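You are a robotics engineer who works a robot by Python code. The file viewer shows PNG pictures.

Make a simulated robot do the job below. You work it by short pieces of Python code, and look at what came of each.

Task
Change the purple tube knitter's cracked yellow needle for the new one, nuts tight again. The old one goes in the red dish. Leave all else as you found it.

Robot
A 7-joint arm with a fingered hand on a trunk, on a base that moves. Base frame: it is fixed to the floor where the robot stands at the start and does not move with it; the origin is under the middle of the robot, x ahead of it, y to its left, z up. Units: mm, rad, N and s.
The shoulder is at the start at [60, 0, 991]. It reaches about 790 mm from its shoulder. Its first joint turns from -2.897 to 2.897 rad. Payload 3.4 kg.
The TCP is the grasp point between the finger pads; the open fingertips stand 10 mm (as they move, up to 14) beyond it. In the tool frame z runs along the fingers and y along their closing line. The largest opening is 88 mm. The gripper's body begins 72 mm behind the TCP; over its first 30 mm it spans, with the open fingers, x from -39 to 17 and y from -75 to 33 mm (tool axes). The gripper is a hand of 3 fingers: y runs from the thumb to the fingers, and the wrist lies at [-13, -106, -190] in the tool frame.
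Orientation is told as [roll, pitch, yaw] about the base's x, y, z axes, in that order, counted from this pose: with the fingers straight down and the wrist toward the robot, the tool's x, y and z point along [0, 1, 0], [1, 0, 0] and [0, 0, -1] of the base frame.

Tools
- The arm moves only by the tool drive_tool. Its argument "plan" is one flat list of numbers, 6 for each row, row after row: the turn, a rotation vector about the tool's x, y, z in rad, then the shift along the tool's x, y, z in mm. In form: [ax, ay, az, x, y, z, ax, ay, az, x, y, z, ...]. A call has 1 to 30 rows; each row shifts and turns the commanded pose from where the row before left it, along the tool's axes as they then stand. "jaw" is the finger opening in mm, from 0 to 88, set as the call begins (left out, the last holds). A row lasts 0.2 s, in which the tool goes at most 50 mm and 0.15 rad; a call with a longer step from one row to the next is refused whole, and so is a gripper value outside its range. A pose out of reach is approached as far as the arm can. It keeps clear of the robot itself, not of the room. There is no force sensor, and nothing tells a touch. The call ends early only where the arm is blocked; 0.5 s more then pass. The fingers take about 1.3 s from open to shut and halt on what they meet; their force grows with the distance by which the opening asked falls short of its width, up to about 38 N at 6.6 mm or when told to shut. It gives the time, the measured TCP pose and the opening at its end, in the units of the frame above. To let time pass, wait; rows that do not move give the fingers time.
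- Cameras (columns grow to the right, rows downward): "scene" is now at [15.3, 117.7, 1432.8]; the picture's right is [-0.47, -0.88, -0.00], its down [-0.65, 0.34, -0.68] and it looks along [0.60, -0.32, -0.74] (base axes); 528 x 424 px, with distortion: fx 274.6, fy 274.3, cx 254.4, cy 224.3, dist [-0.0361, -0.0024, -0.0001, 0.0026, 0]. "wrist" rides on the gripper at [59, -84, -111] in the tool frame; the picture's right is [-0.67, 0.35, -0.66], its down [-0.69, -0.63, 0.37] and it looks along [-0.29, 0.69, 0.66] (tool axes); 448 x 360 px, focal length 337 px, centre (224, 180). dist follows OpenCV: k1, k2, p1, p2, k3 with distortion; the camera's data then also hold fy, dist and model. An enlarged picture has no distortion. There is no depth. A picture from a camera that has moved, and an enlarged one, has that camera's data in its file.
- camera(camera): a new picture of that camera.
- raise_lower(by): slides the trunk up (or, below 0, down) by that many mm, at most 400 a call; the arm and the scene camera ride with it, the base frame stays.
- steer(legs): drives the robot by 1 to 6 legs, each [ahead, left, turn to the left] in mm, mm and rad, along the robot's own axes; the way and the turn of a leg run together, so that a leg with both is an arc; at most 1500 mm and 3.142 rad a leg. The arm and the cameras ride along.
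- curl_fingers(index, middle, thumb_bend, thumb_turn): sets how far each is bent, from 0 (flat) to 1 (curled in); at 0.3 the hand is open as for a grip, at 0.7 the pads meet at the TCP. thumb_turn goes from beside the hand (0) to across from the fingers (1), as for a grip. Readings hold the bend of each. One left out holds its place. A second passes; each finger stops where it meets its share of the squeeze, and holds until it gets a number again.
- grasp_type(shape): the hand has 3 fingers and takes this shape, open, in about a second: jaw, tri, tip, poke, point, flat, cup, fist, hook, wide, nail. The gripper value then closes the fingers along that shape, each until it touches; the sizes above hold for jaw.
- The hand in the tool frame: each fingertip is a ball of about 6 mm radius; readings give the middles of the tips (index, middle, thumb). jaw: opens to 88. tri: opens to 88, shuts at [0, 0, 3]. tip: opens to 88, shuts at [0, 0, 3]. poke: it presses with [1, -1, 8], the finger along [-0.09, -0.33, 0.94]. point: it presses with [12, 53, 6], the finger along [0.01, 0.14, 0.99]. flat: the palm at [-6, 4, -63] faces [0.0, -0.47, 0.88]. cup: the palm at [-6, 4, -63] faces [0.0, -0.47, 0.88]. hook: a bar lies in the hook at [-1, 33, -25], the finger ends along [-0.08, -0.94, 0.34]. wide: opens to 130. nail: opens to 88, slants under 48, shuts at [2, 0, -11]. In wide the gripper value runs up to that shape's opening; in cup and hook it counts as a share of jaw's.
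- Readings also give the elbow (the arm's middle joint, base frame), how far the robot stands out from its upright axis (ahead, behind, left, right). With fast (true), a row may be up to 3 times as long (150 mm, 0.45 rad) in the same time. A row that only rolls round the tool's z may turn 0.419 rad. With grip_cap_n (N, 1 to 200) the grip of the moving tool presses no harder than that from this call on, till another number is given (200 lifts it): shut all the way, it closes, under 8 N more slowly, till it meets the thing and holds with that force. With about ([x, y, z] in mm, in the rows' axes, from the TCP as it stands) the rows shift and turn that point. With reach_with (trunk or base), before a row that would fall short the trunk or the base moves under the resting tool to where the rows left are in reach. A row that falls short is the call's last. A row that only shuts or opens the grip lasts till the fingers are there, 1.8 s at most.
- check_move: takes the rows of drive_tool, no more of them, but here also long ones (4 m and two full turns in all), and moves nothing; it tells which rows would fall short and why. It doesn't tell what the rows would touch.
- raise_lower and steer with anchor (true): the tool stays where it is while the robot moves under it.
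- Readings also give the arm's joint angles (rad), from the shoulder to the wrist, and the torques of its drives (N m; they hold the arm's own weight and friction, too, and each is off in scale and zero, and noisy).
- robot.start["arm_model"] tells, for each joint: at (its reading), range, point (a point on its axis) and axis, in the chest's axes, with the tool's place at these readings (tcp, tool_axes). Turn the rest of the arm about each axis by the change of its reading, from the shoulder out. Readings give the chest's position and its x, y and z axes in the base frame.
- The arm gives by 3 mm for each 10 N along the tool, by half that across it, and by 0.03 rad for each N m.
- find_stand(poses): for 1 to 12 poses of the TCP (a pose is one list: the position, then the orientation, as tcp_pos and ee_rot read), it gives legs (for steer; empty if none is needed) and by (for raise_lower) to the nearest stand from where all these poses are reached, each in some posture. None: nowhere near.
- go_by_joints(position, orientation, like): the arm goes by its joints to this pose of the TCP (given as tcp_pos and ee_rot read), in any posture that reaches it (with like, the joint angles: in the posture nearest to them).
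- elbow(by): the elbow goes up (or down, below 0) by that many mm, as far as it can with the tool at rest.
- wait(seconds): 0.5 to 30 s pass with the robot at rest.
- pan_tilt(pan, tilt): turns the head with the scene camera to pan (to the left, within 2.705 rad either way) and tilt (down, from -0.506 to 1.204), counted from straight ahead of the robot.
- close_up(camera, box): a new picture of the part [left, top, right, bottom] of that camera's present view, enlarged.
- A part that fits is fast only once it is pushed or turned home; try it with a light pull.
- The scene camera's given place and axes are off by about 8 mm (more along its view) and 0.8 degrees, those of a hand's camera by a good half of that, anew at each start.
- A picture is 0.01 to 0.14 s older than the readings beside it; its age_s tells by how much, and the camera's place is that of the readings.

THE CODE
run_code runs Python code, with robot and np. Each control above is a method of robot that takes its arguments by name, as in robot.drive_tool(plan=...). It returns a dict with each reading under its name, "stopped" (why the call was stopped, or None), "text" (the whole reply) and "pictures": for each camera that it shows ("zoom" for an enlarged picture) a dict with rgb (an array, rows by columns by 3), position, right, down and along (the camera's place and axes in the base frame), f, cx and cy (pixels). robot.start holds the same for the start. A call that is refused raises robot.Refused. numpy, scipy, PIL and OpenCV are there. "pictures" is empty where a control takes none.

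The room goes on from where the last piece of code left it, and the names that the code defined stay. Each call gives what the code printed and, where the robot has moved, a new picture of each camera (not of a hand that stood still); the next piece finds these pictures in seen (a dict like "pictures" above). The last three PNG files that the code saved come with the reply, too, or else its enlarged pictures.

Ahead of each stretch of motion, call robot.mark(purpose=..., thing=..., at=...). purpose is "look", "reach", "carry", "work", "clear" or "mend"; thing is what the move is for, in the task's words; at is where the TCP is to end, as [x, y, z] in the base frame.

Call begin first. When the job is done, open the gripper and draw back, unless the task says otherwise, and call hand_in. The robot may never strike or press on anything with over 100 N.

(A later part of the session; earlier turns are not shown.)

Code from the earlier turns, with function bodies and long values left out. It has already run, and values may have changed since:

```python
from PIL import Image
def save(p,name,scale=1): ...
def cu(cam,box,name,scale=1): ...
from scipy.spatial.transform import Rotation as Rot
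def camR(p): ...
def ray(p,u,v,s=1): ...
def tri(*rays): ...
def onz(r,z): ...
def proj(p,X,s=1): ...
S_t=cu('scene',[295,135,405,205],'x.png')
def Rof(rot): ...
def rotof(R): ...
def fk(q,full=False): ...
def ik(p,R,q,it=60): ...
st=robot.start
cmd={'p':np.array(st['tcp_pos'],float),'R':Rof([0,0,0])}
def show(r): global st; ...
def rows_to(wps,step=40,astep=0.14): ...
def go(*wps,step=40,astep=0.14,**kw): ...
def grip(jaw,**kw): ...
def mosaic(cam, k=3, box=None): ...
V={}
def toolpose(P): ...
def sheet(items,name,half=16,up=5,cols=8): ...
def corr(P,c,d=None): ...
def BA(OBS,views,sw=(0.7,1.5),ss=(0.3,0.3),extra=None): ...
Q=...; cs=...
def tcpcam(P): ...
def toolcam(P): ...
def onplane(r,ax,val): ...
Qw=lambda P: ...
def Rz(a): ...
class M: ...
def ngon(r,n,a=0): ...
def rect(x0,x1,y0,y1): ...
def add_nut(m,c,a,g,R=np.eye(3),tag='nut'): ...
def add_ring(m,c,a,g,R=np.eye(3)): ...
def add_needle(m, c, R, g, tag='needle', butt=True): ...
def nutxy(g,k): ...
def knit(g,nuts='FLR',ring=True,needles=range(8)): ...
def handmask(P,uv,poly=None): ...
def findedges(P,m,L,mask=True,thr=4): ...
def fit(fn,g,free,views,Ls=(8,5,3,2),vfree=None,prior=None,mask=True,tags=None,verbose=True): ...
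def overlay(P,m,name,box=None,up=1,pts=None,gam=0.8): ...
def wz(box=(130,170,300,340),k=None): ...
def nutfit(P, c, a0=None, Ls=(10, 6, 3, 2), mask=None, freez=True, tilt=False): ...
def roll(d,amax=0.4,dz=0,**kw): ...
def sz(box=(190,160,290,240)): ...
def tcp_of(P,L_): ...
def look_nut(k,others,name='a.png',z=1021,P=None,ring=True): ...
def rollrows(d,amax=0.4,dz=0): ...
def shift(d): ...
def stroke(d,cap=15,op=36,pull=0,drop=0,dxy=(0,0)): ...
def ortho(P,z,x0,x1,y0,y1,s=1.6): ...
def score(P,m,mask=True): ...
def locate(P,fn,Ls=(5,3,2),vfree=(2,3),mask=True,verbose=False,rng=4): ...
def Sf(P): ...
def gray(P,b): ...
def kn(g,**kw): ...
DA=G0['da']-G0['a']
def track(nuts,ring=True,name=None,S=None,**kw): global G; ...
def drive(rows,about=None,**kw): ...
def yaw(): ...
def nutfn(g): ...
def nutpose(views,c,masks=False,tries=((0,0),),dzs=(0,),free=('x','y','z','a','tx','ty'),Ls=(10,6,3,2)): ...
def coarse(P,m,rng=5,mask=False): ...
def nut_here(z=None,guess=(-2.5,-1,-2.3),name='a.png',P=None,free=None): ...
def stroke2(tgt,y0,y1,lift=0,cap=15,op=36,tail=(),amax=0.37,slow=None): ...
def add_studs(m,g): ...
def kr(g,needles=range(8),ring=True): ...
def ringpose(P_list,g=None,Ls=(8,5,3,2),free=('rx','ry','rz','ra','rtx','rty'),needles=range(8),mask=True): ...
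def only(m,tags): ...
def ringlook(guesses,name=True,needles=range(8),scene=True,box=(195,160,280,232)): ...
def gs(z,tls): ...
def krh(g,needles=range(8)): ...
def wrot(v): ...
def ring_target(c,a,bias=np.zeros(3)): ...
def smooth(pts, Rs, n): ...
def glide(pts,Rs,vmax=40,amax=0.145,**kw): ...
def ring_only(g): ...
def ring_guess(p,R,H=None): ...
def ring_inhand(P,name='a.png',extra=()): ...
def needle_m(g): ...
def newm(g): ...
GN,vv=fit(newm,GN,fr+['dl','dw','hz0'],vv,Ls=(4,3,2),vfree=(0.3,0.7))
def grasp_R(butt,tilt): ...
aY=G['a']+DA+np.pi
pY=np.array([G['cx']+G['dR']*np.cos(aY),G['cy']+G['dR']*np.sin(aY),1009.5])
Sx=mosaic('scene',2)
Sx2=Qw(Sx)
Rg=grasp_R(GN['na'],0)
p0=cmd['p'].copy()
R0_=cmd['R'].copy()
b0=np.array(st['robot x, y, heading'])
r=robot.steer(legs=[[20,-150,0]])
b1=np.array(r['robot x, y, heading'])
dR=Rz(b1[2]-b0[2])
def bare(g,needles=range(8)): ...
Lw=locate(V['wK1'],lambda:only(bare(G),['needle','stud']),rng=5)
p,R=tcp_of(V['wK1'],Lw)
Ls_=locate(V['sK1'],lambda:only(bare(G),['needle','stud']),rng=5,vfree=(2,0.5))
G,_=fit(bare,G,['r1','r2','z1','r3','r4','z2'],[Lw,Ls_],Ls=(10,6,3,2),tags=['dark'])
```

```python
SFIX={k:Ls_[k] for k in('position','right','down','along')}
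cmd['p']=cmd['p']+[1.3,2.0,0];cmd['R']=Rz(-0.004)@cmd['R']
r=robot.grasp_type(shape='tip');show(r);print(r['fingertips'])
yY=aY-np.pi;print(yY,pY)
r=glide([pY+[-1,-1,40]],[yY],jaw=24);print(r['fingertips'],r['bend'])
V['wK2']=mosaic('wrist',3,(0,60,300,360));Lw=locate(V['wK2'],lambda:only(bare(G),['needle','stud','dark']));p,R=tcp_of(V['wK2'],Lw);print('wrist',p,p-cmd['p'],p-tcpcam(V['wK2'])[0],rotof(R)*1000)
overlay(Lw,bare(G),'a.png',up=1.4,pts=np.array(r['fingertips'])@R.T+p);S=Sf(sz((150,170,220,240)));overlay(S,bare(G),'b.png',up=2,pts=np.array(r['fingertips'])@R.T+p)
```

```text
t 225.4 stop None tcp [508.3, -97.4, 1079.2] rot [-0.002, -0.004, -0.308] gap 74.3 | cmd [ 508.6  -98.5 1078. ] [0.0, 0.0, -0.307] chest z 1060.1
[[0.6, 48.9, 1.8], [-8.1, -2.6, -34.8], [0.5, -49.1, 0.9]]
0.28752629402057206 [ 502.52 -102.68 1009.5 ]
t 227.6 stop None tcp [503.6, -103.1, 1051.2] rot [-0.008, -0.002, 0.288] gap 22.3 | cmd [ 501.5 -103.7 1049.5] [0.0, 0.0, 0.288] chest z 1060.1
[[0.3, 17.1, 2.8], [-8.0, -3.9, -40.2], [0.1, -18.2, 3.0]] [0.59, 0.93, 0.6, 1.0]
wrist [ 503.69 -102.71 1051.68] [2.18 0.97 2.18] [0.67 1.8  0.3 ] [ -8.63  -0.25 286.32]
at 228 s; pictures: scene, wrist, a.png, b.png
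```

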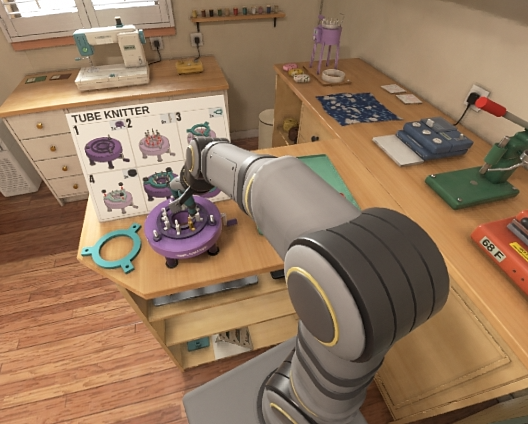

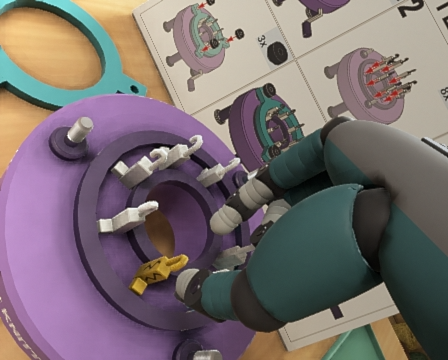

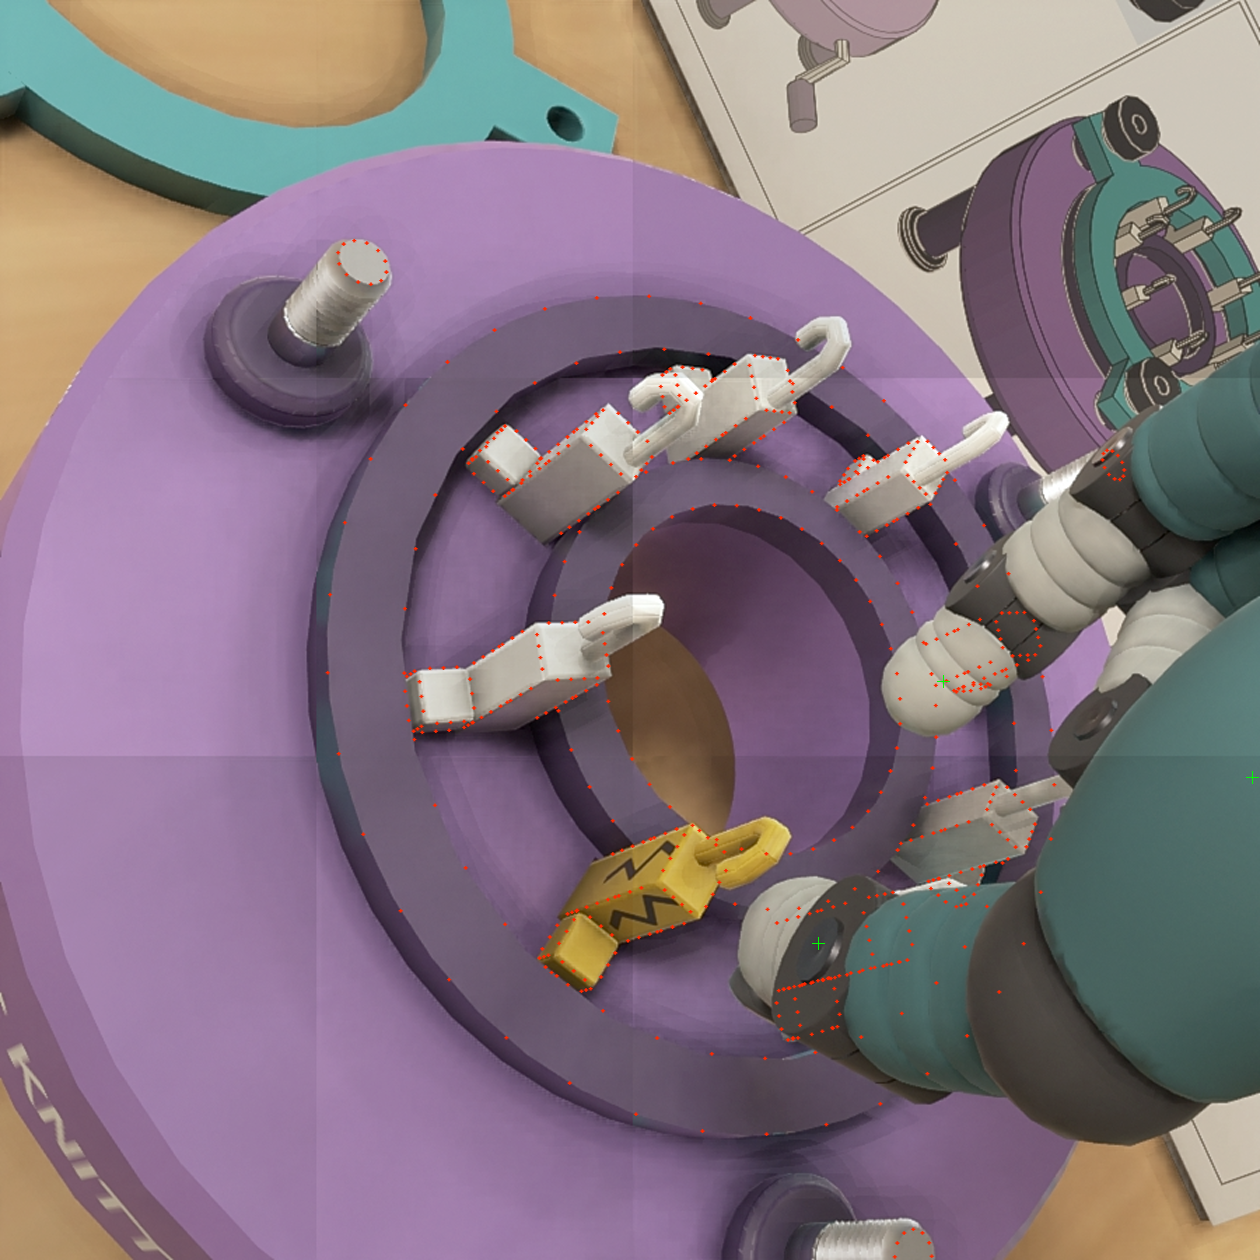

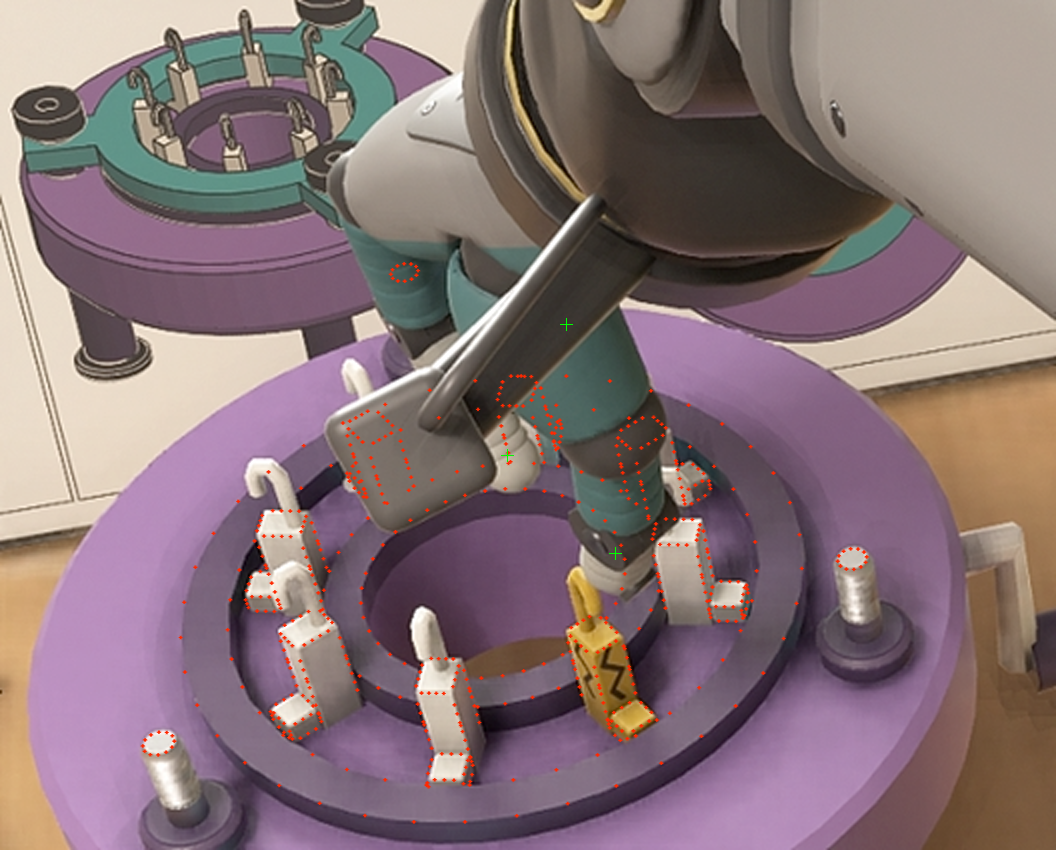

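```python
T=toolcam(V['wK2'])
for x in(-1.5,-3): print('middle joint',onplane(ray(T,1097,722,1.4),0,x),'lowest',onplane(ray(T,1050,760,1.4),0,x))
Xi,e=tri(ray(Lw,933.5,685.5,1.4),ray(S,509,467,2));print('index',R.T@(Xi-p),e, 'at x=0',onplane(ray(T,933.5,685.5,1.4),0,0))
Xt,e=tri(ray(Lw,803,941,1.4),ray(S,612,566,2));print('thumb',R.T@(Xt-p),e)
z=cu('wrist',[205,190,305,270],'a.png',2)
print(R.T@(pY-p))
```

```text
middle joint [ -1.5    2.13 -25.42] lowest [ -1.5   -0.98 -20.43]
middle joint [ -3.     4.17 -23.34] lowest [ -3.     0.99 -18.23]
index [ 0.38 17.05  5.12] [0.54 0.54] at x=0 [ 0.   17.47  4.94]
thumb [  0.78 -17.79   5.77] [0.54 0.54]
[ 0.72 -1.13 42.17]
at 228 s; pictures: a.png
```

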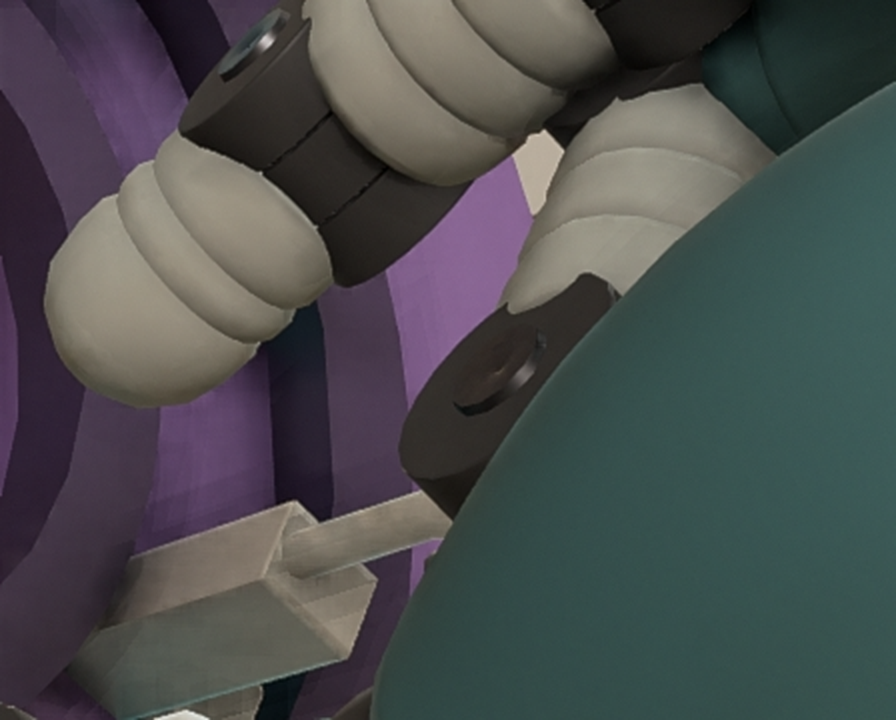

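```python
def wlook(fn,box=(0,100,300,360),k=3,rng=3):
    P=mosaic('wrist',k,box);L=locate(P,fn,rng=rng);p,R=tcp_of(P,L);L['located']=True
    print(' tcp',p,'-cmd',p-cmd['p'],'rot',(rotof(R)*1000).round(0));return P,L,p,R
r=go((cmd['p']+[-0.8,-0.3,-18],Rot.from_rotvec([0.005,0,0]).as_matrix()@cmd['R'],18),(cmd['p']+[-0.8,-0.3,-38.5],None,11))
others=[0,1,2,3,5,6,7]
P,Lw,p,R=wlook(lambda:only(bare(G),['needle','stud','dark']));print(R.T@(np.r_[pY[:2],G['dz']]-p))
overlay(Lw,bare(G),'a.png',up=1.4);S=Sf(sz((165,190,215,230)));overlay(S,None,'b.png',up=2)
```

```text
t 228.8 stop None tcp [500.3, -103.0, 1012.3] rot [-0.001, -0.006, 0.283] gap 22.9 | cmd [ 500.7 -104.  1011. ] [0.005, -0.001, 0.288] chest z 1060.1
 tcp [ 501.72 -102.91 1012.47] -cmd [1.   1.08 1.47] rot [ -1.  -8. 285.]
[-0.01  0.83 -0.11]
at 229 s; pictures: scene, wrist, a.png, b.png
```

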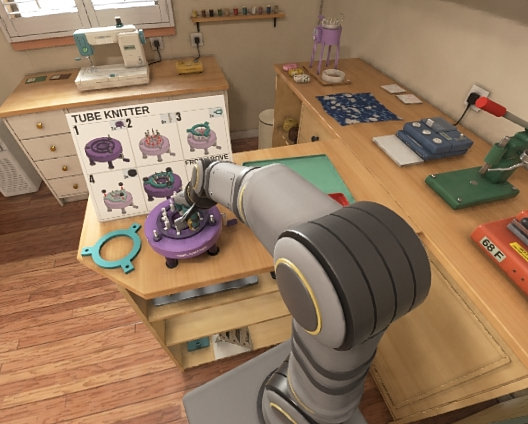

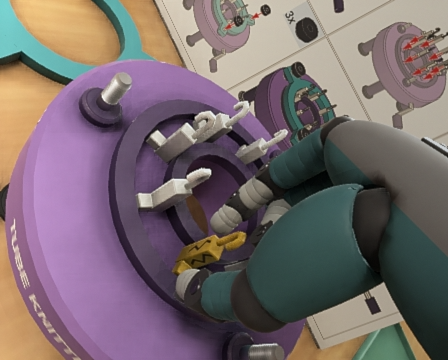

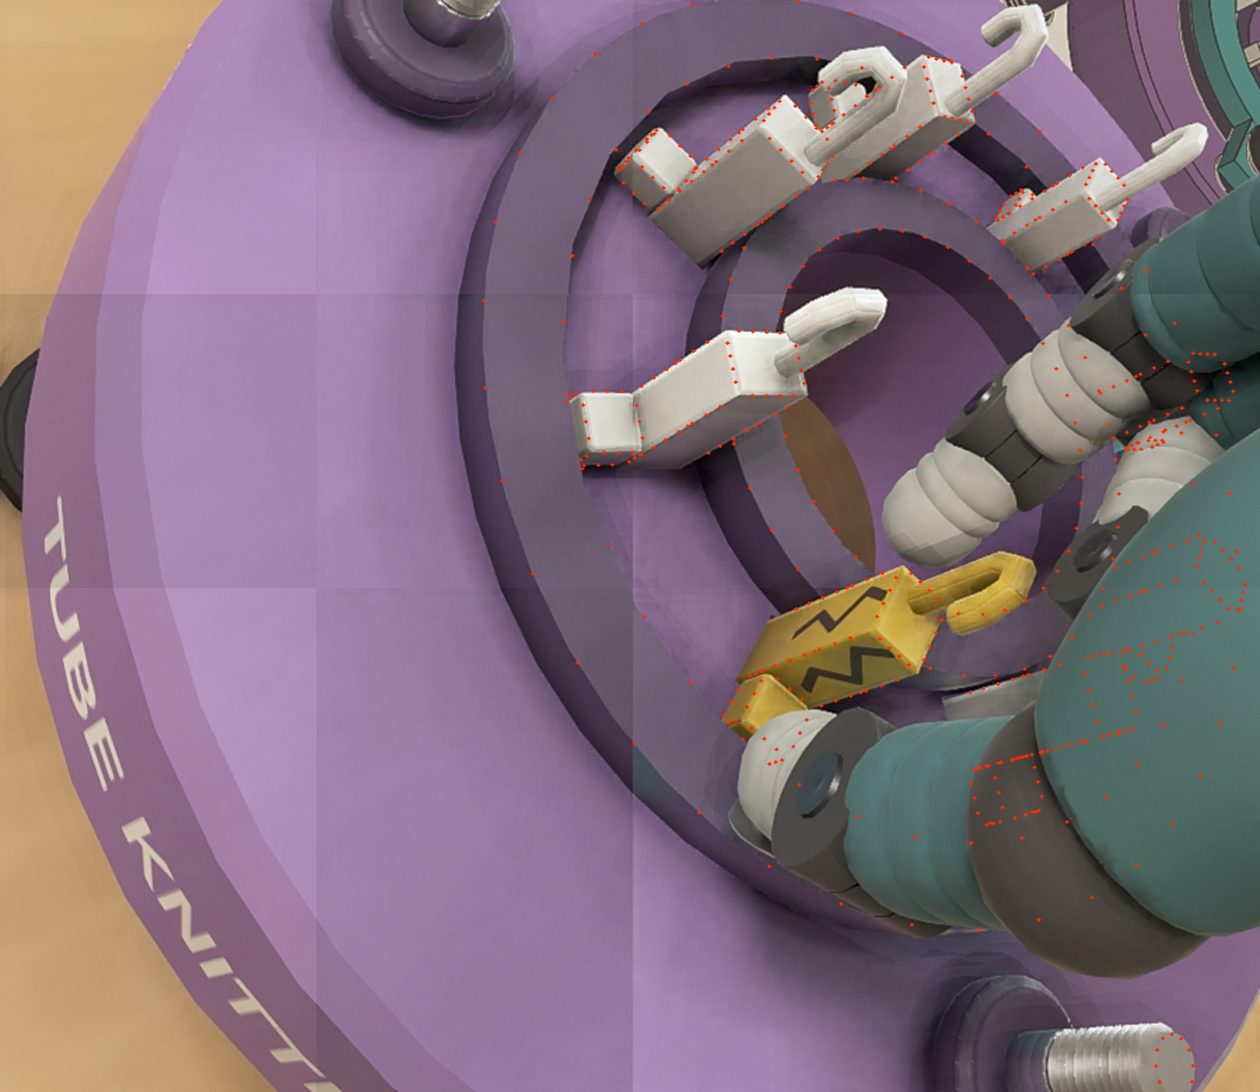

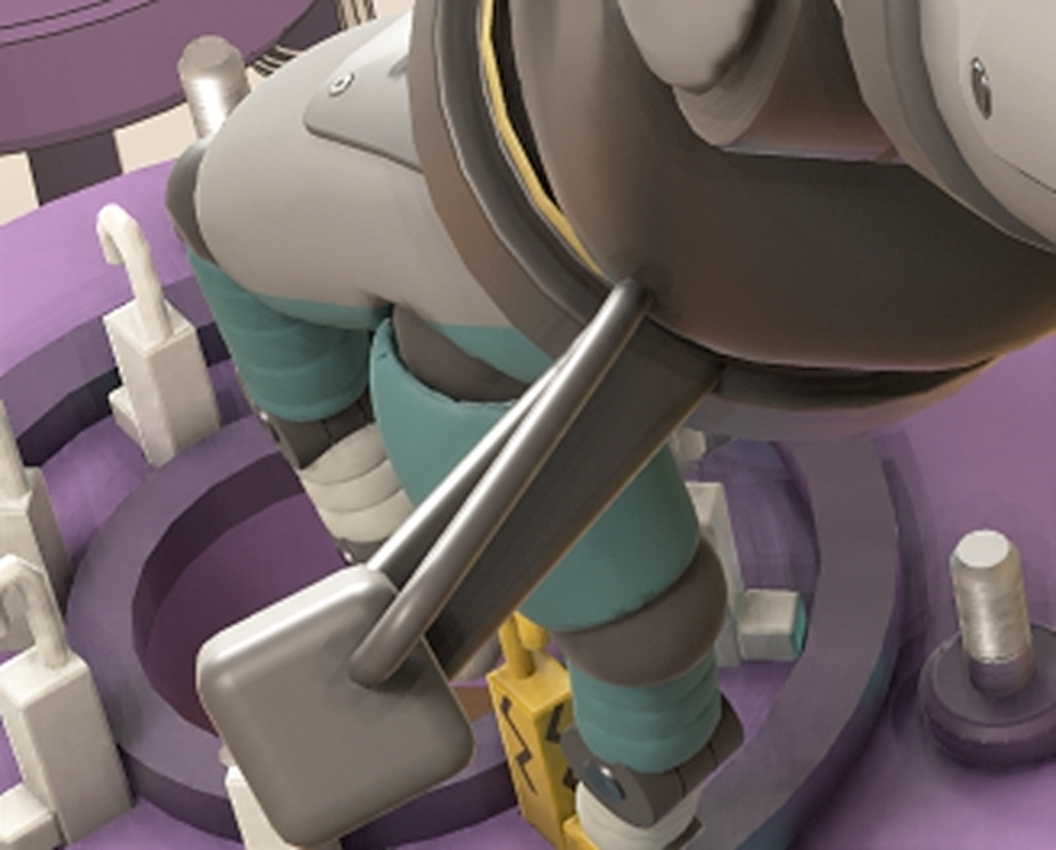

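```python
robot.mark(purpose='carry',thing='cracked yellow needle',at=[478,-520,960])
r=grip(0,grip_cap_n=10);print(r['fingertips'])
def needlefit(L,p,R,guess=(0.2,0.3,0),Rn=None,name='a.png',extra=None,up=1.4,box=None,mask=None,prior=None,xviews=()):
    # pose of the held needle; returns the shoulder's middle and the axes
    c=p+R@np.array(guess);Rn=R@np.array([[0,-1,0],[-1,0,0],[0,0,-1.]]).T if Rn is None else Rn
    rv=np.cross([0,0,1],Rn[:,2]);Rz_=Rot.from_rotvec(rv).as_matrix().T@Rn;best=None
    for dx,dy,dn in ((0,0,0),(0.03,0,0),(-0.03,0,0),(0,0.03,0),(0,-0.03,0),(0,0,0.12),(0,0,-0.12)):
        g=dict(G);g.update(x=c[0],y=c[1],z=c[2],tx=rv[0]+dx,ty=rv[1]+dy,na=np.arctan2(Rz_[1,0],Rz_[0,0])+dn)
        g,_=fit(needle_m,g,['x','y','z','tx','ty','na'],[L]+list(xviews),Ls=(10,6,4,2),mask=mask or pinchmask(L) if not xviews else [mask or pinchmask(L)]+[False]*len(xviews),verbose=False,prior=prior or dict(x=1,y=1,z=1))
        sc=score(L,needle_m(g),mask or pinchmask(L))+sum(score(v,needle_m(g),False) for v in xviews)
        if best is None or sc>best[0]: best=(sc,g)
    g=best[1];c=np.array([g['x'],g['y'],g['z']]);Rn=Rot.from_rotvec([g['tx'],g['ty'],0]).as_matrix()@Rz(g['na']);b=c-Rn[:,2]*G['dh']
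    print(' needle top',c,'bottom',b,'tilt',round(g['tx'],3),round(g['ty'],3),'yaw',round(g['na'],3),'score',round(best[0]),'\n  in tool',R.T@(c-p),'bottom',R.T@(b-p),'butt dir',(R.T@Rn[:,0]).round(3).tolist())
    if name:
        m=needle_m(g)
        if extra is not None: m.E+=extra.E;m.S+=extra.S
        overlay(L,m,name,box=box,up=up)
    return g,c,Rn,b
PINCH=np.array([(640,700),(660,660),(720,600),(790,440),(1000,340),(1344,380),(1344,1080),(600,1060),(560,830),(565,775),(600,748),(690,745),(735,770),(745,740),(700,725)],float)
def pinchmask(L): return lambda uv:handmask(L,uv,PINCH)
r=drive([shift([0,0,3]),shift([0,0,3.5]),shift([0,0,3.5])])
P,Lw,p,R=wlook(lambda:only(bare(G,others),['needle','stud','dark']))
g,c,Rn,b=needlefit(Lw,p,R,extra=bare(G,others))
```

```text
t 230.5 stop None tcp [500.4, -102.8, 1012.1] rot [-0.001, -0.008, 0.283] gap 5.3 | cmd [ 500.7 -104.  1011. ] [0.005, -0.001, 0.288] chest z 1060.1
[[0.8, 7.7, 2.9], [-6.5, -1.8, -43.5], [0.2, -8.2, 2.4]]
t 231.7 stop None tcp [501.8, -103.9, 1022.4] rot [-0.001, -0.008, 0.283] gap 5.1 | cmd [ 500.7 -104.  1021. ] [0.005, -0.001, 0.288] chest z 1060.1
 tcp [ 501.77 -102.9  1022.75] -cmd [1.06 1.08 1.75] rot [ -1.  -9. 285.]
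 needle top [ 500.74 -102.46 1024.08] bottom [ 503.25 -102.73  976.45] tilt -0.006 -0.053 yaw -2.813 score 31 
  in tool [ 0.72 -0.86 -1.34] bottom [-0.22  1.06 46.31] butt dir [-0.044, -0.998, 0.039]
at 232 s; pictures: scene, wrist, a.png
```

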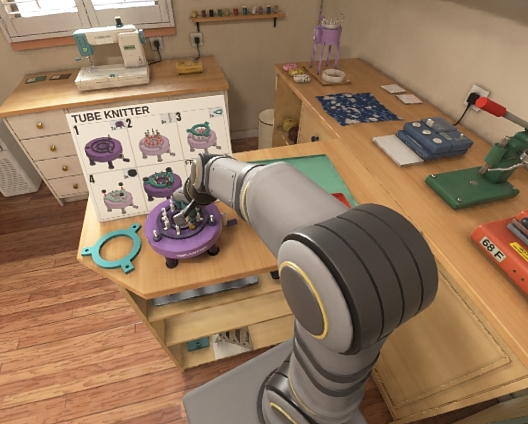

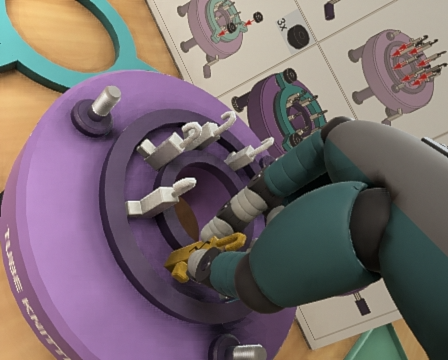

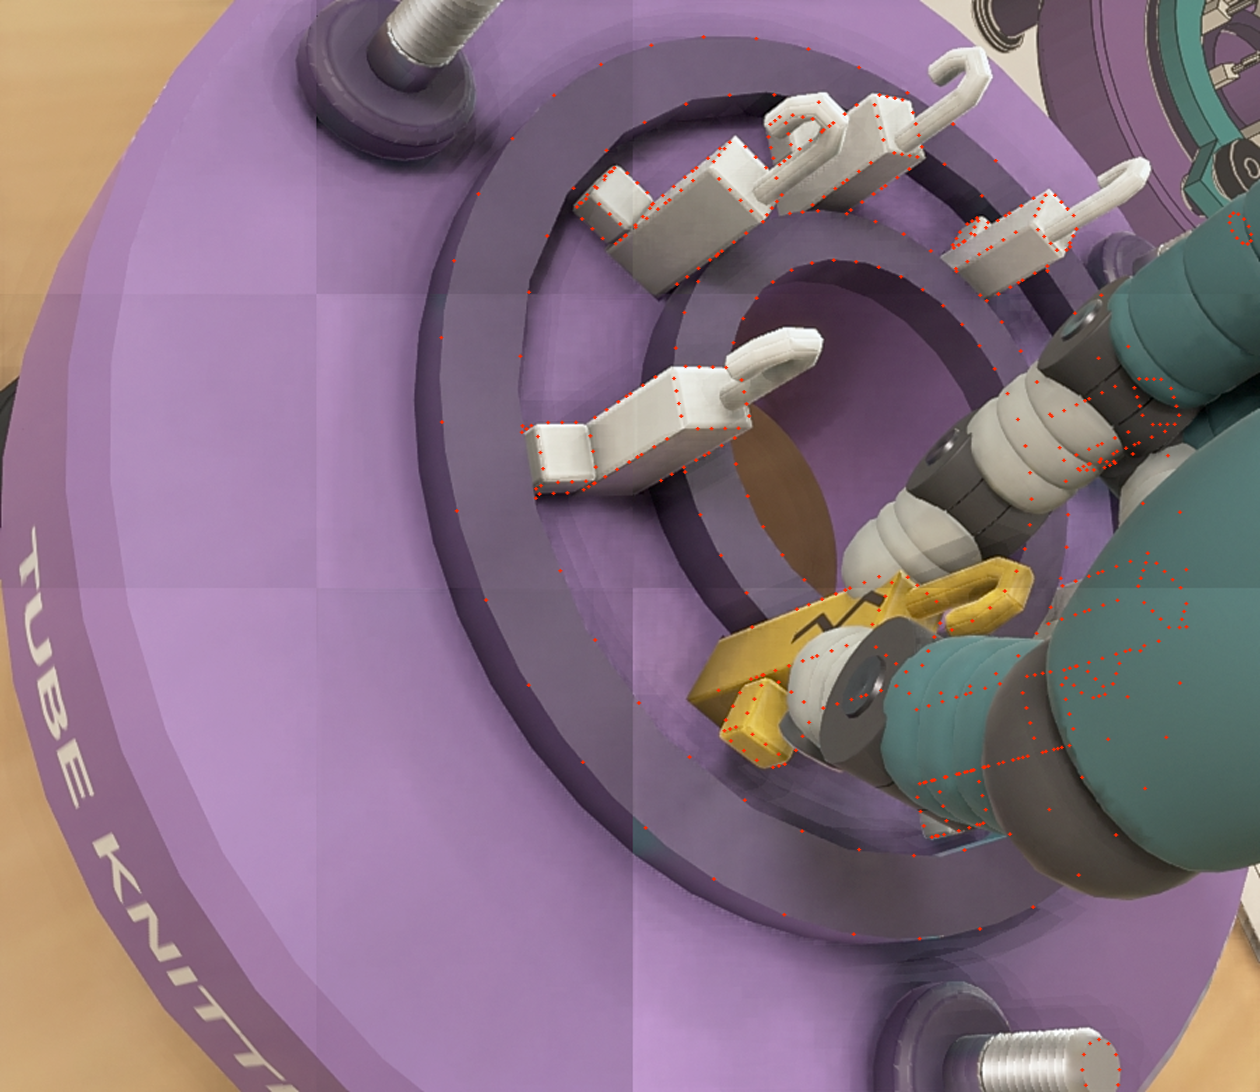

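```python
r=drive([shift([0,0,6]),shift([0,0,7]),shift([0,0,9]),shift([0,0,12]),shift([0,0,12])])
P,Lw,p,R=wlook(lambda:only(bare(G,others),['needle','stud','dark']));V['wSlot']=Lw
g,c,Rn,b=needlefit(Lw,p,R,extra=bare(G,others))
Zs=wz((105,245,185,310));Zs.update({k:Lw[k] for k in SFIX});save(Zs,'b.png',2)
Ss=Sf(sz((178,205,208,229)));save(Ss,'c.png',2)
```

```text
t 233.2 stop None tcp [501.1, -103.6, 1068.7] rot [-0.001, -0.008, 0.283] gap 5.0 | cmd [ 500.7 -104.  1067. ] [0.005, -0.001, 0.288] chest z 1060.1
 tcp [ 501.59 -102.41 1068.91] -cmd [0.87 1.58 1.91] rot [ -3.  -8. 286.]
 needle top [ 501.99 -102.13 1068.86] bottom [ 501.72 -102.84 1021.17] tilt -0.015 0.006 yaw -2.822 score 38 
  in tool [0.16 0.46 0.05] bottom [-0.33 -0.4  47.74] butt dir [-0.033, -0.999, -0.018]
at 233 s; pictures: scene, wrist, a.png, b.png, c.png
```

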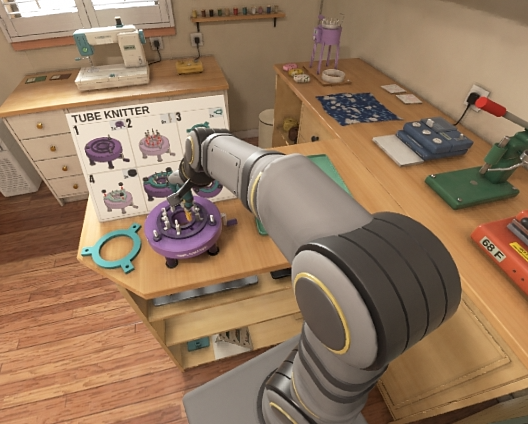

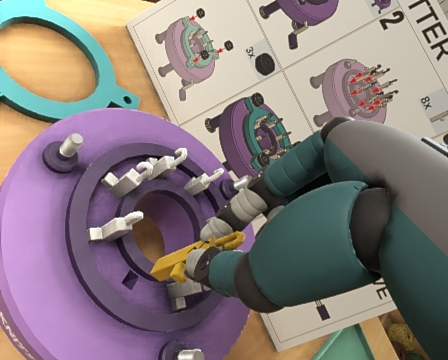

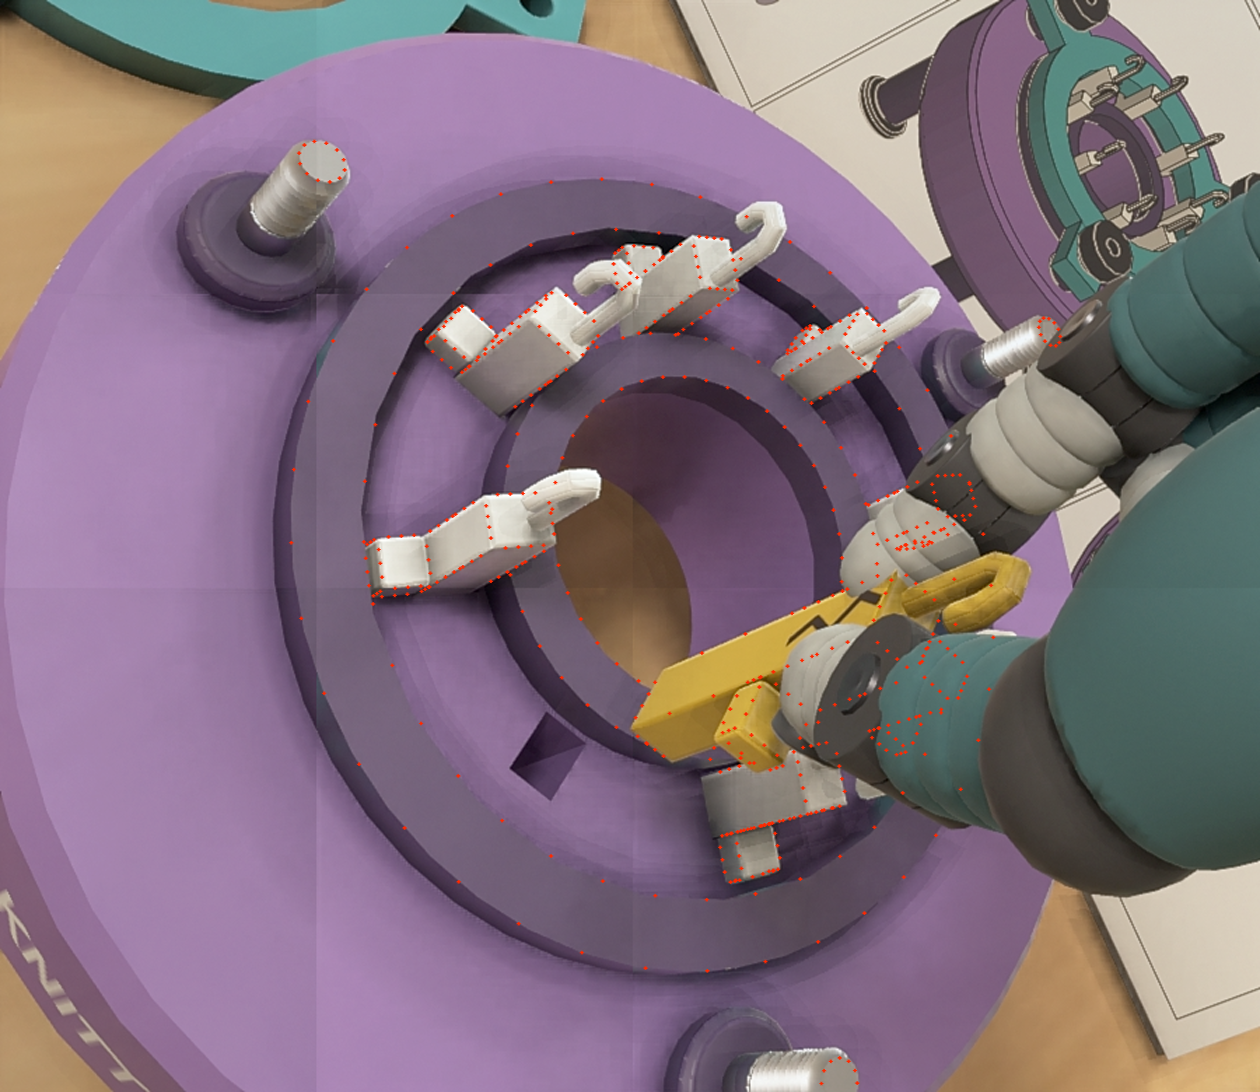

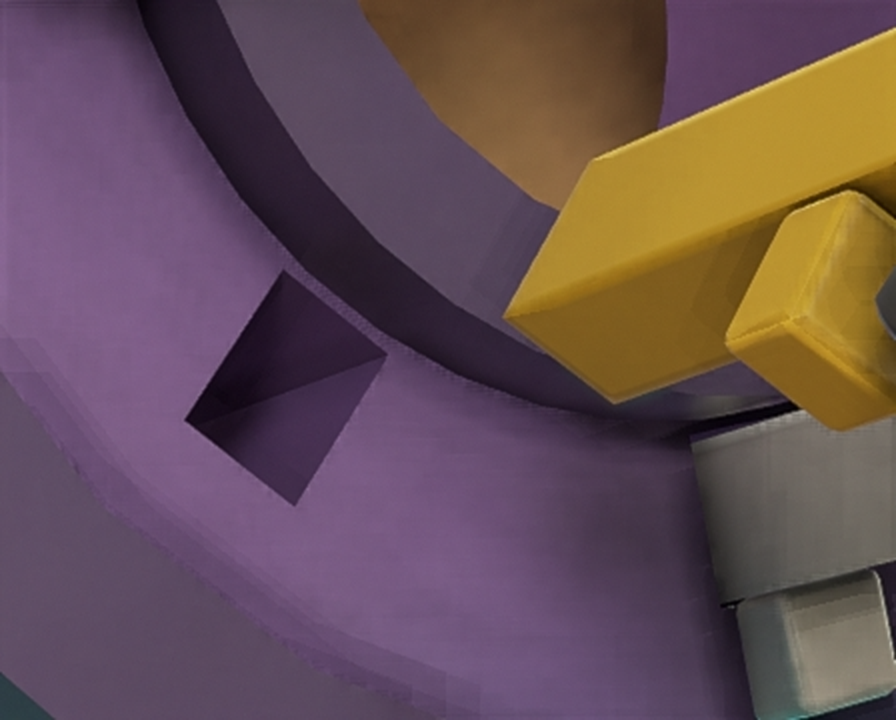

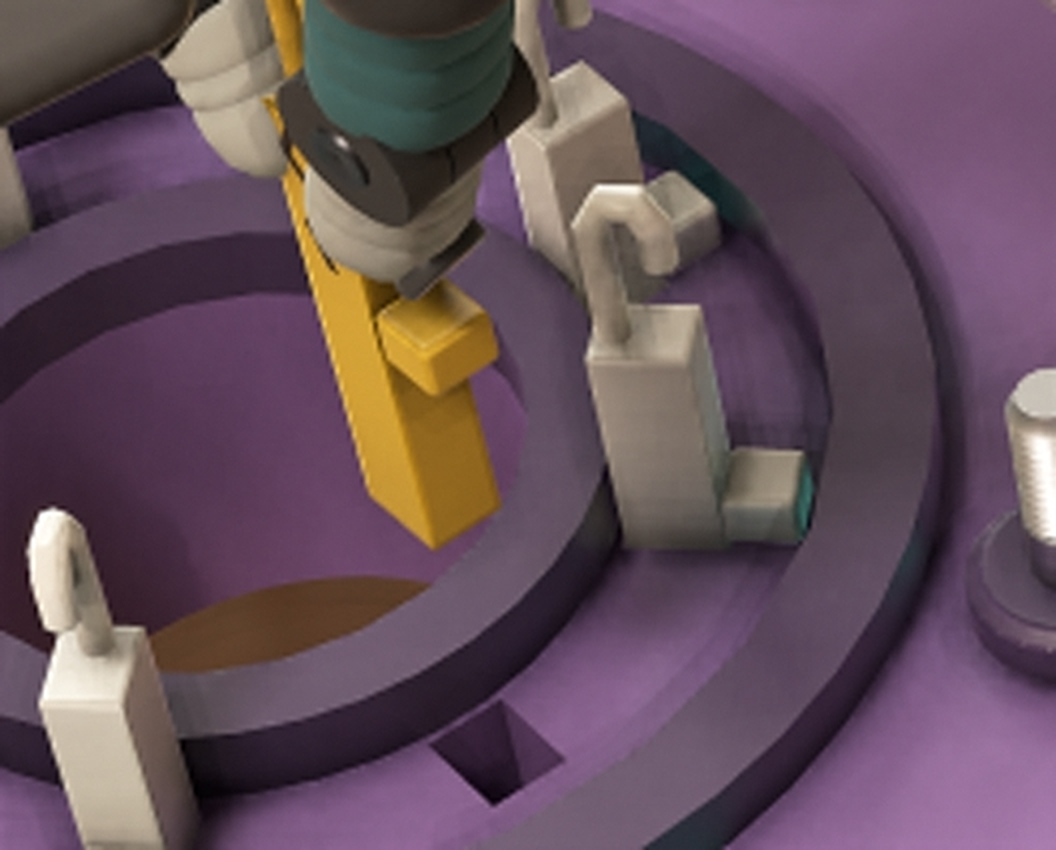

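```python
cw_=[(284,269),(387,355),(295,506),(185,420)];cs_=[(430,744),(499,700),(564,759),(494,805)]
Pt=[tri(ray(Zs,*a,2),ray(Ss,*b,2)) for a,b in zip(cw_,cs_)];print(Pt)
for zb in (989.3,989.8):
    Cn=np.array([onz(ray(Zs,*a,2),zb) for a in cw_]);loc=(Cn-np.r_[pY[:2],zb])@Rz(aY);print(zb,loc[:,:2].round(2).tolist(),loc.mean(0))
Lz=dict(Zs);g2,_=fit(needle_m,g,['x','y','z','tx','ty','na','dh'],[Lw,Zs,Ss],Ls=(6,4,2),mask=[pinchmask(Lw),False,False],prior=dict(dh=1))
# dish
print('dish rim',[tri(ray(Q['w3'],*a),ray(Q['s0'],*b)) for a,b in [((510,112),(937,447)),((627,35),(1064,436)),((725,160),(1103,485)),((628,240),(976,499))]])
print('dish floor',[onz(ray(Q['w3'],*a),907) for a in [(540,105),(620,65),(700,160),(625,215)]])
```

```text
[(array([507.14, -98.08, 987.17]), array([0.18, 0.18])), (array([ 508.9 , -105.25,  987.69]), array([0.02, 0.02])), (array([ 499.49, -108.04,  987.95]), array([0.04, 0.04])), (array([ 497.47, -100.78,  987.59]), array([0.16, 0.16]))]
989.3 [[-4.76, -3.94], [-4.64, 3.7], [4.99, 3.78], [5.0, -3.94]] [ 0.15 -0.1   0.  ]
989.8 [[-4.52, -4.09], [-4.4, 3.53], [5.2, 3.6], [5.21, -4.09]] [ 0.37 -0.26  0.  ]
n [50, 29, 48] med px 0.46 {'x': 504.332, 'y': -102.831, 'z': 1066.35, 'tx': 0.002, 'ty': 0.073, 'na': -2.815, 'dh': 44.396}
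dish rim [(array([ 521.  , -475.55,  921.02]), array([5.4, 5.4])), (array([ 489.72, -586.83,  920.49]), array([1.67, 1.67])), (array([ 420.35, -555.01,  927.12]), array([2.79, 2.79])), (array([ 453.44, -456.36,  923.43]), array([4.33, 4.33]))]
dish floor [array([ 508.75, -506.47,  907.  ]), array([ 482.85, -582.07,  907.  ]), array([ 423.96, -568.5 ,  907.  ]), array([ 452.68, -485.77,  907.  ])]
at 233 s; pictures: none, as the robot has not moved
```

```python
a=ortho(corr(dict(S_t),cs),926,400,560,-610,-430,4);b=ortho(Q['w3'],926,400,560,-610,-430,4)
Image.fromarray(np.hstack([a,b])).save('a.png')
```

```text
at 233 s; pictures: a.png
```

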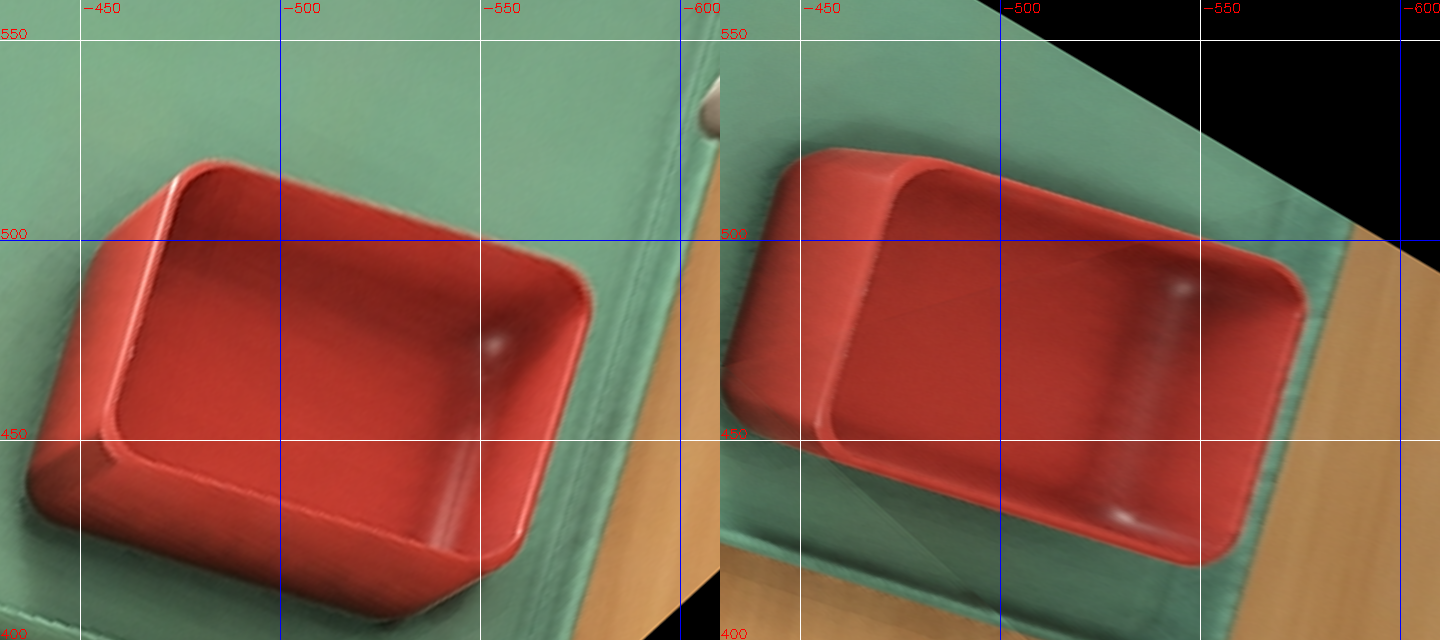

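```python
def lean(y,t): return Rof([0,0,y])@Rot.from_rotvec([0,t,0]).as_matrix()
p0=cmd['p'].copy()
pts=[p0+[0,0,28],[488,-300,1085],[470,-505,1015],[468.5,-515,958]];Rs=[cmd['R'],lean(0,0.25),lean(-0.3,0.62),lean(-0.3,0.68)]
print(robot.check_move(plan=[float(x) for x in np.ravel(smooth(pts,Rs,20))])['text'])
r=glide(pts,Rs,vmax=42)
P=Qw(mosaic('wrist',2,(0,60,300,360)));p,R=tcpcam(P);print(p);g,c,Rn,b=needlefit(P,p,R,up=1.6)
```

```text
every row is in reach
fingertips at the last pose, as now bent (base frame): [[477.0, -515.0, 959.0], [456.0, -549.0, 995.0], [462.0, -510.0, 960.0]]
t 238.0 stop None tcp [469.1, -516.8, 960.5] rot [0.672, -0.004, -0.302] gap 4.9 | cmd [ 468.5 -515.   958. ] [0.68, 0.0, -0.3] chest z 1059.4
[ 469.2  -514.45  962.68]
 needle top [ 469.61 -515.26  960.6 ] bottom [ 476.55 -486.54  923.15] tilt 0.649 -0.157 yaw 2.9 score 33 
  in tool [-1.8   0.63  1.22] bottom [-2.08 -1.55 48.87] butt dir [-0.049, -0.998, -0.046]
at 238 s; pictures: scene, wrist, a.png
```

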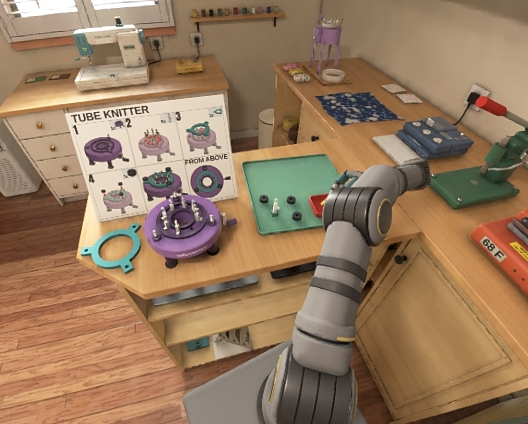

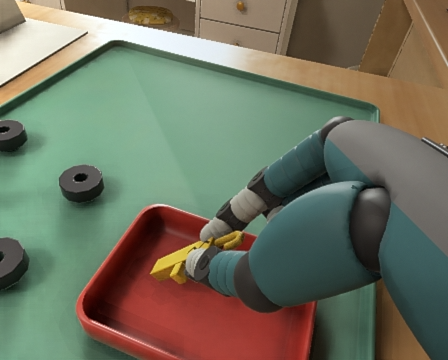

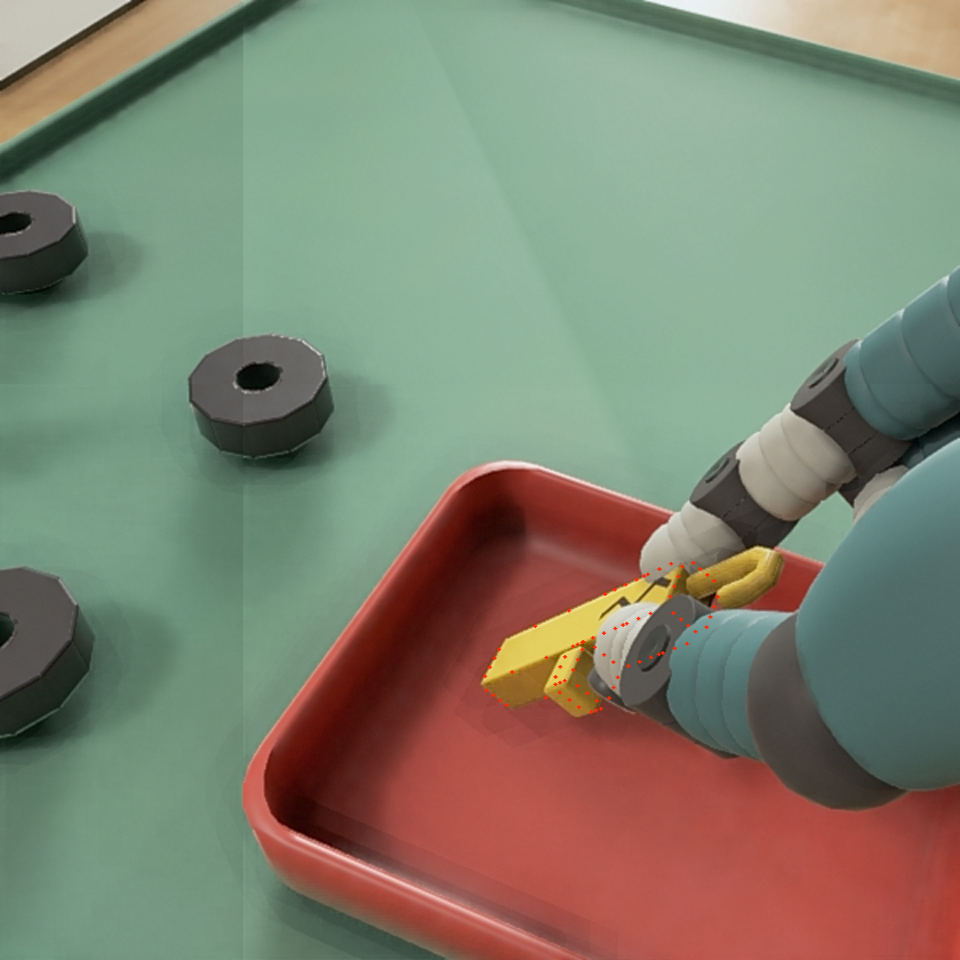

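```python
r=drive([shift([0,0,-8]),shift([-0.5,-1.5,-6.5])])
robot.mark(purpose='clear',thing='cracked yellow needle',at=[470,-500,1000])
r=grip(24)
z=cu('wrist',[60,180,330,360],'a.png',2)
```

```text
t 239.0 stop None tcp [467.3, -515.5, 947.4] rot [0.672, -0.004, -0.302] gap 4.9 | cmd [ 468.  -516.5  943.5] [0.68, 0.0, -0.3] chest z 1059.4
t 240.8 stop None tcp [467.1, -515.8, 947.6] rot [0.672, -0.004, -0.302] gap 22.0 | cmd [ 468.  -516.5  943.5] [0.68, 0.0, -0.3] chest z 1059.4
at 241 s; pictures: scene, wrist, a.png
```

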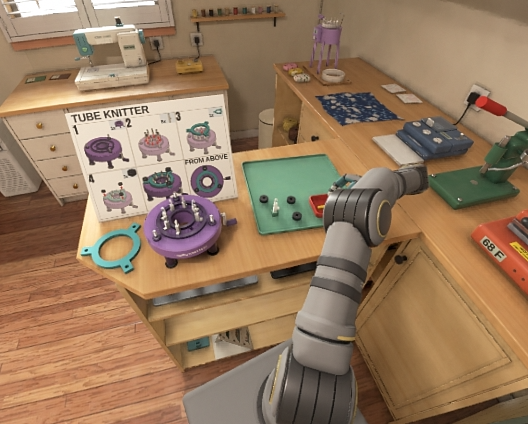

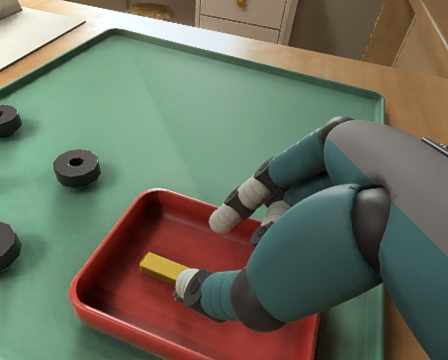

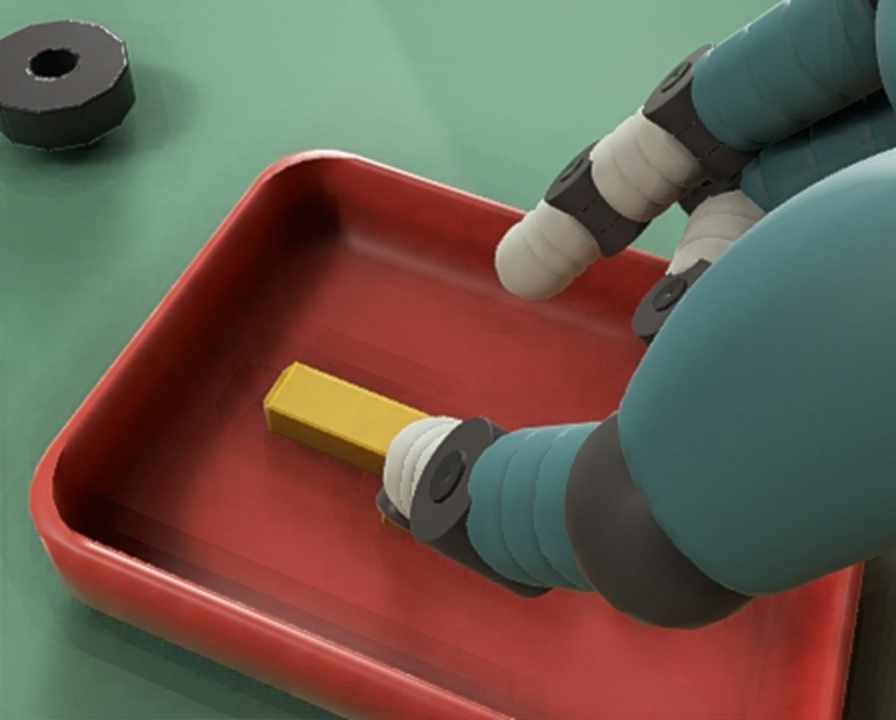

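```python
yN=GN['na']+np.pi;pN=np.array([GN['x'],GN['y'],GN['z']])
robot.mark(purpose='reach',thing='new needle',at=pN.tolist())
p0=cmd['p'].copy()
pts=[p0+[0,8,35],[490,-420,1020],pN+[-2,-2,36]];Rs=[lean(-0.2,0.55),lean(0.65,0.1),lean(yN,0)]
print(robot.check_move(plan=[float(x) for x in np.ravel(smooth(pts,Rs,20))]+[0,0,0,0,0,38])['text'])
r=glide(pts,Rs,vmax=42,amax=0.148);print(r['joint angles'])
GN.update(dh=G['dh'])
P,Lw,p,R=wlook(lambda:newm(GN),box=(60,150,300,360),rng=5);print(R.T@(pN-p),p-tcpcam(P)[0]);overlay(Lw,newm(GN),'a.png',up=1.6)
```

```text
every row is in reach
fingertips at the last pose, as now bent (base frame): [[522.0, -336.0, 950.0], [523.0, -358.0, 994.0], [512.0, -371.0, 951.0]]
t 244.3 stop None tcp [517.4, -354.4, 993.3] rot [-0.006, 0.001, 1.285] gap 22.0 | cmd [ 516.9 -353.8  989.1] [-0.0, 0.0, 1.29] chest z 1061.1
[0.377, 0.848, -0.504, 0.993, 0.935, 1.709, -2.105]
 tcp [ 517.51 -351.8   994.08] -cmd [0.59 2.   4.96] rot [  -9.   12. 1286.]
[-0.97  0.87 40.97] [-0.21  2.35  2.41]
at 244 s; pictures: scene, wrist, a.png
```

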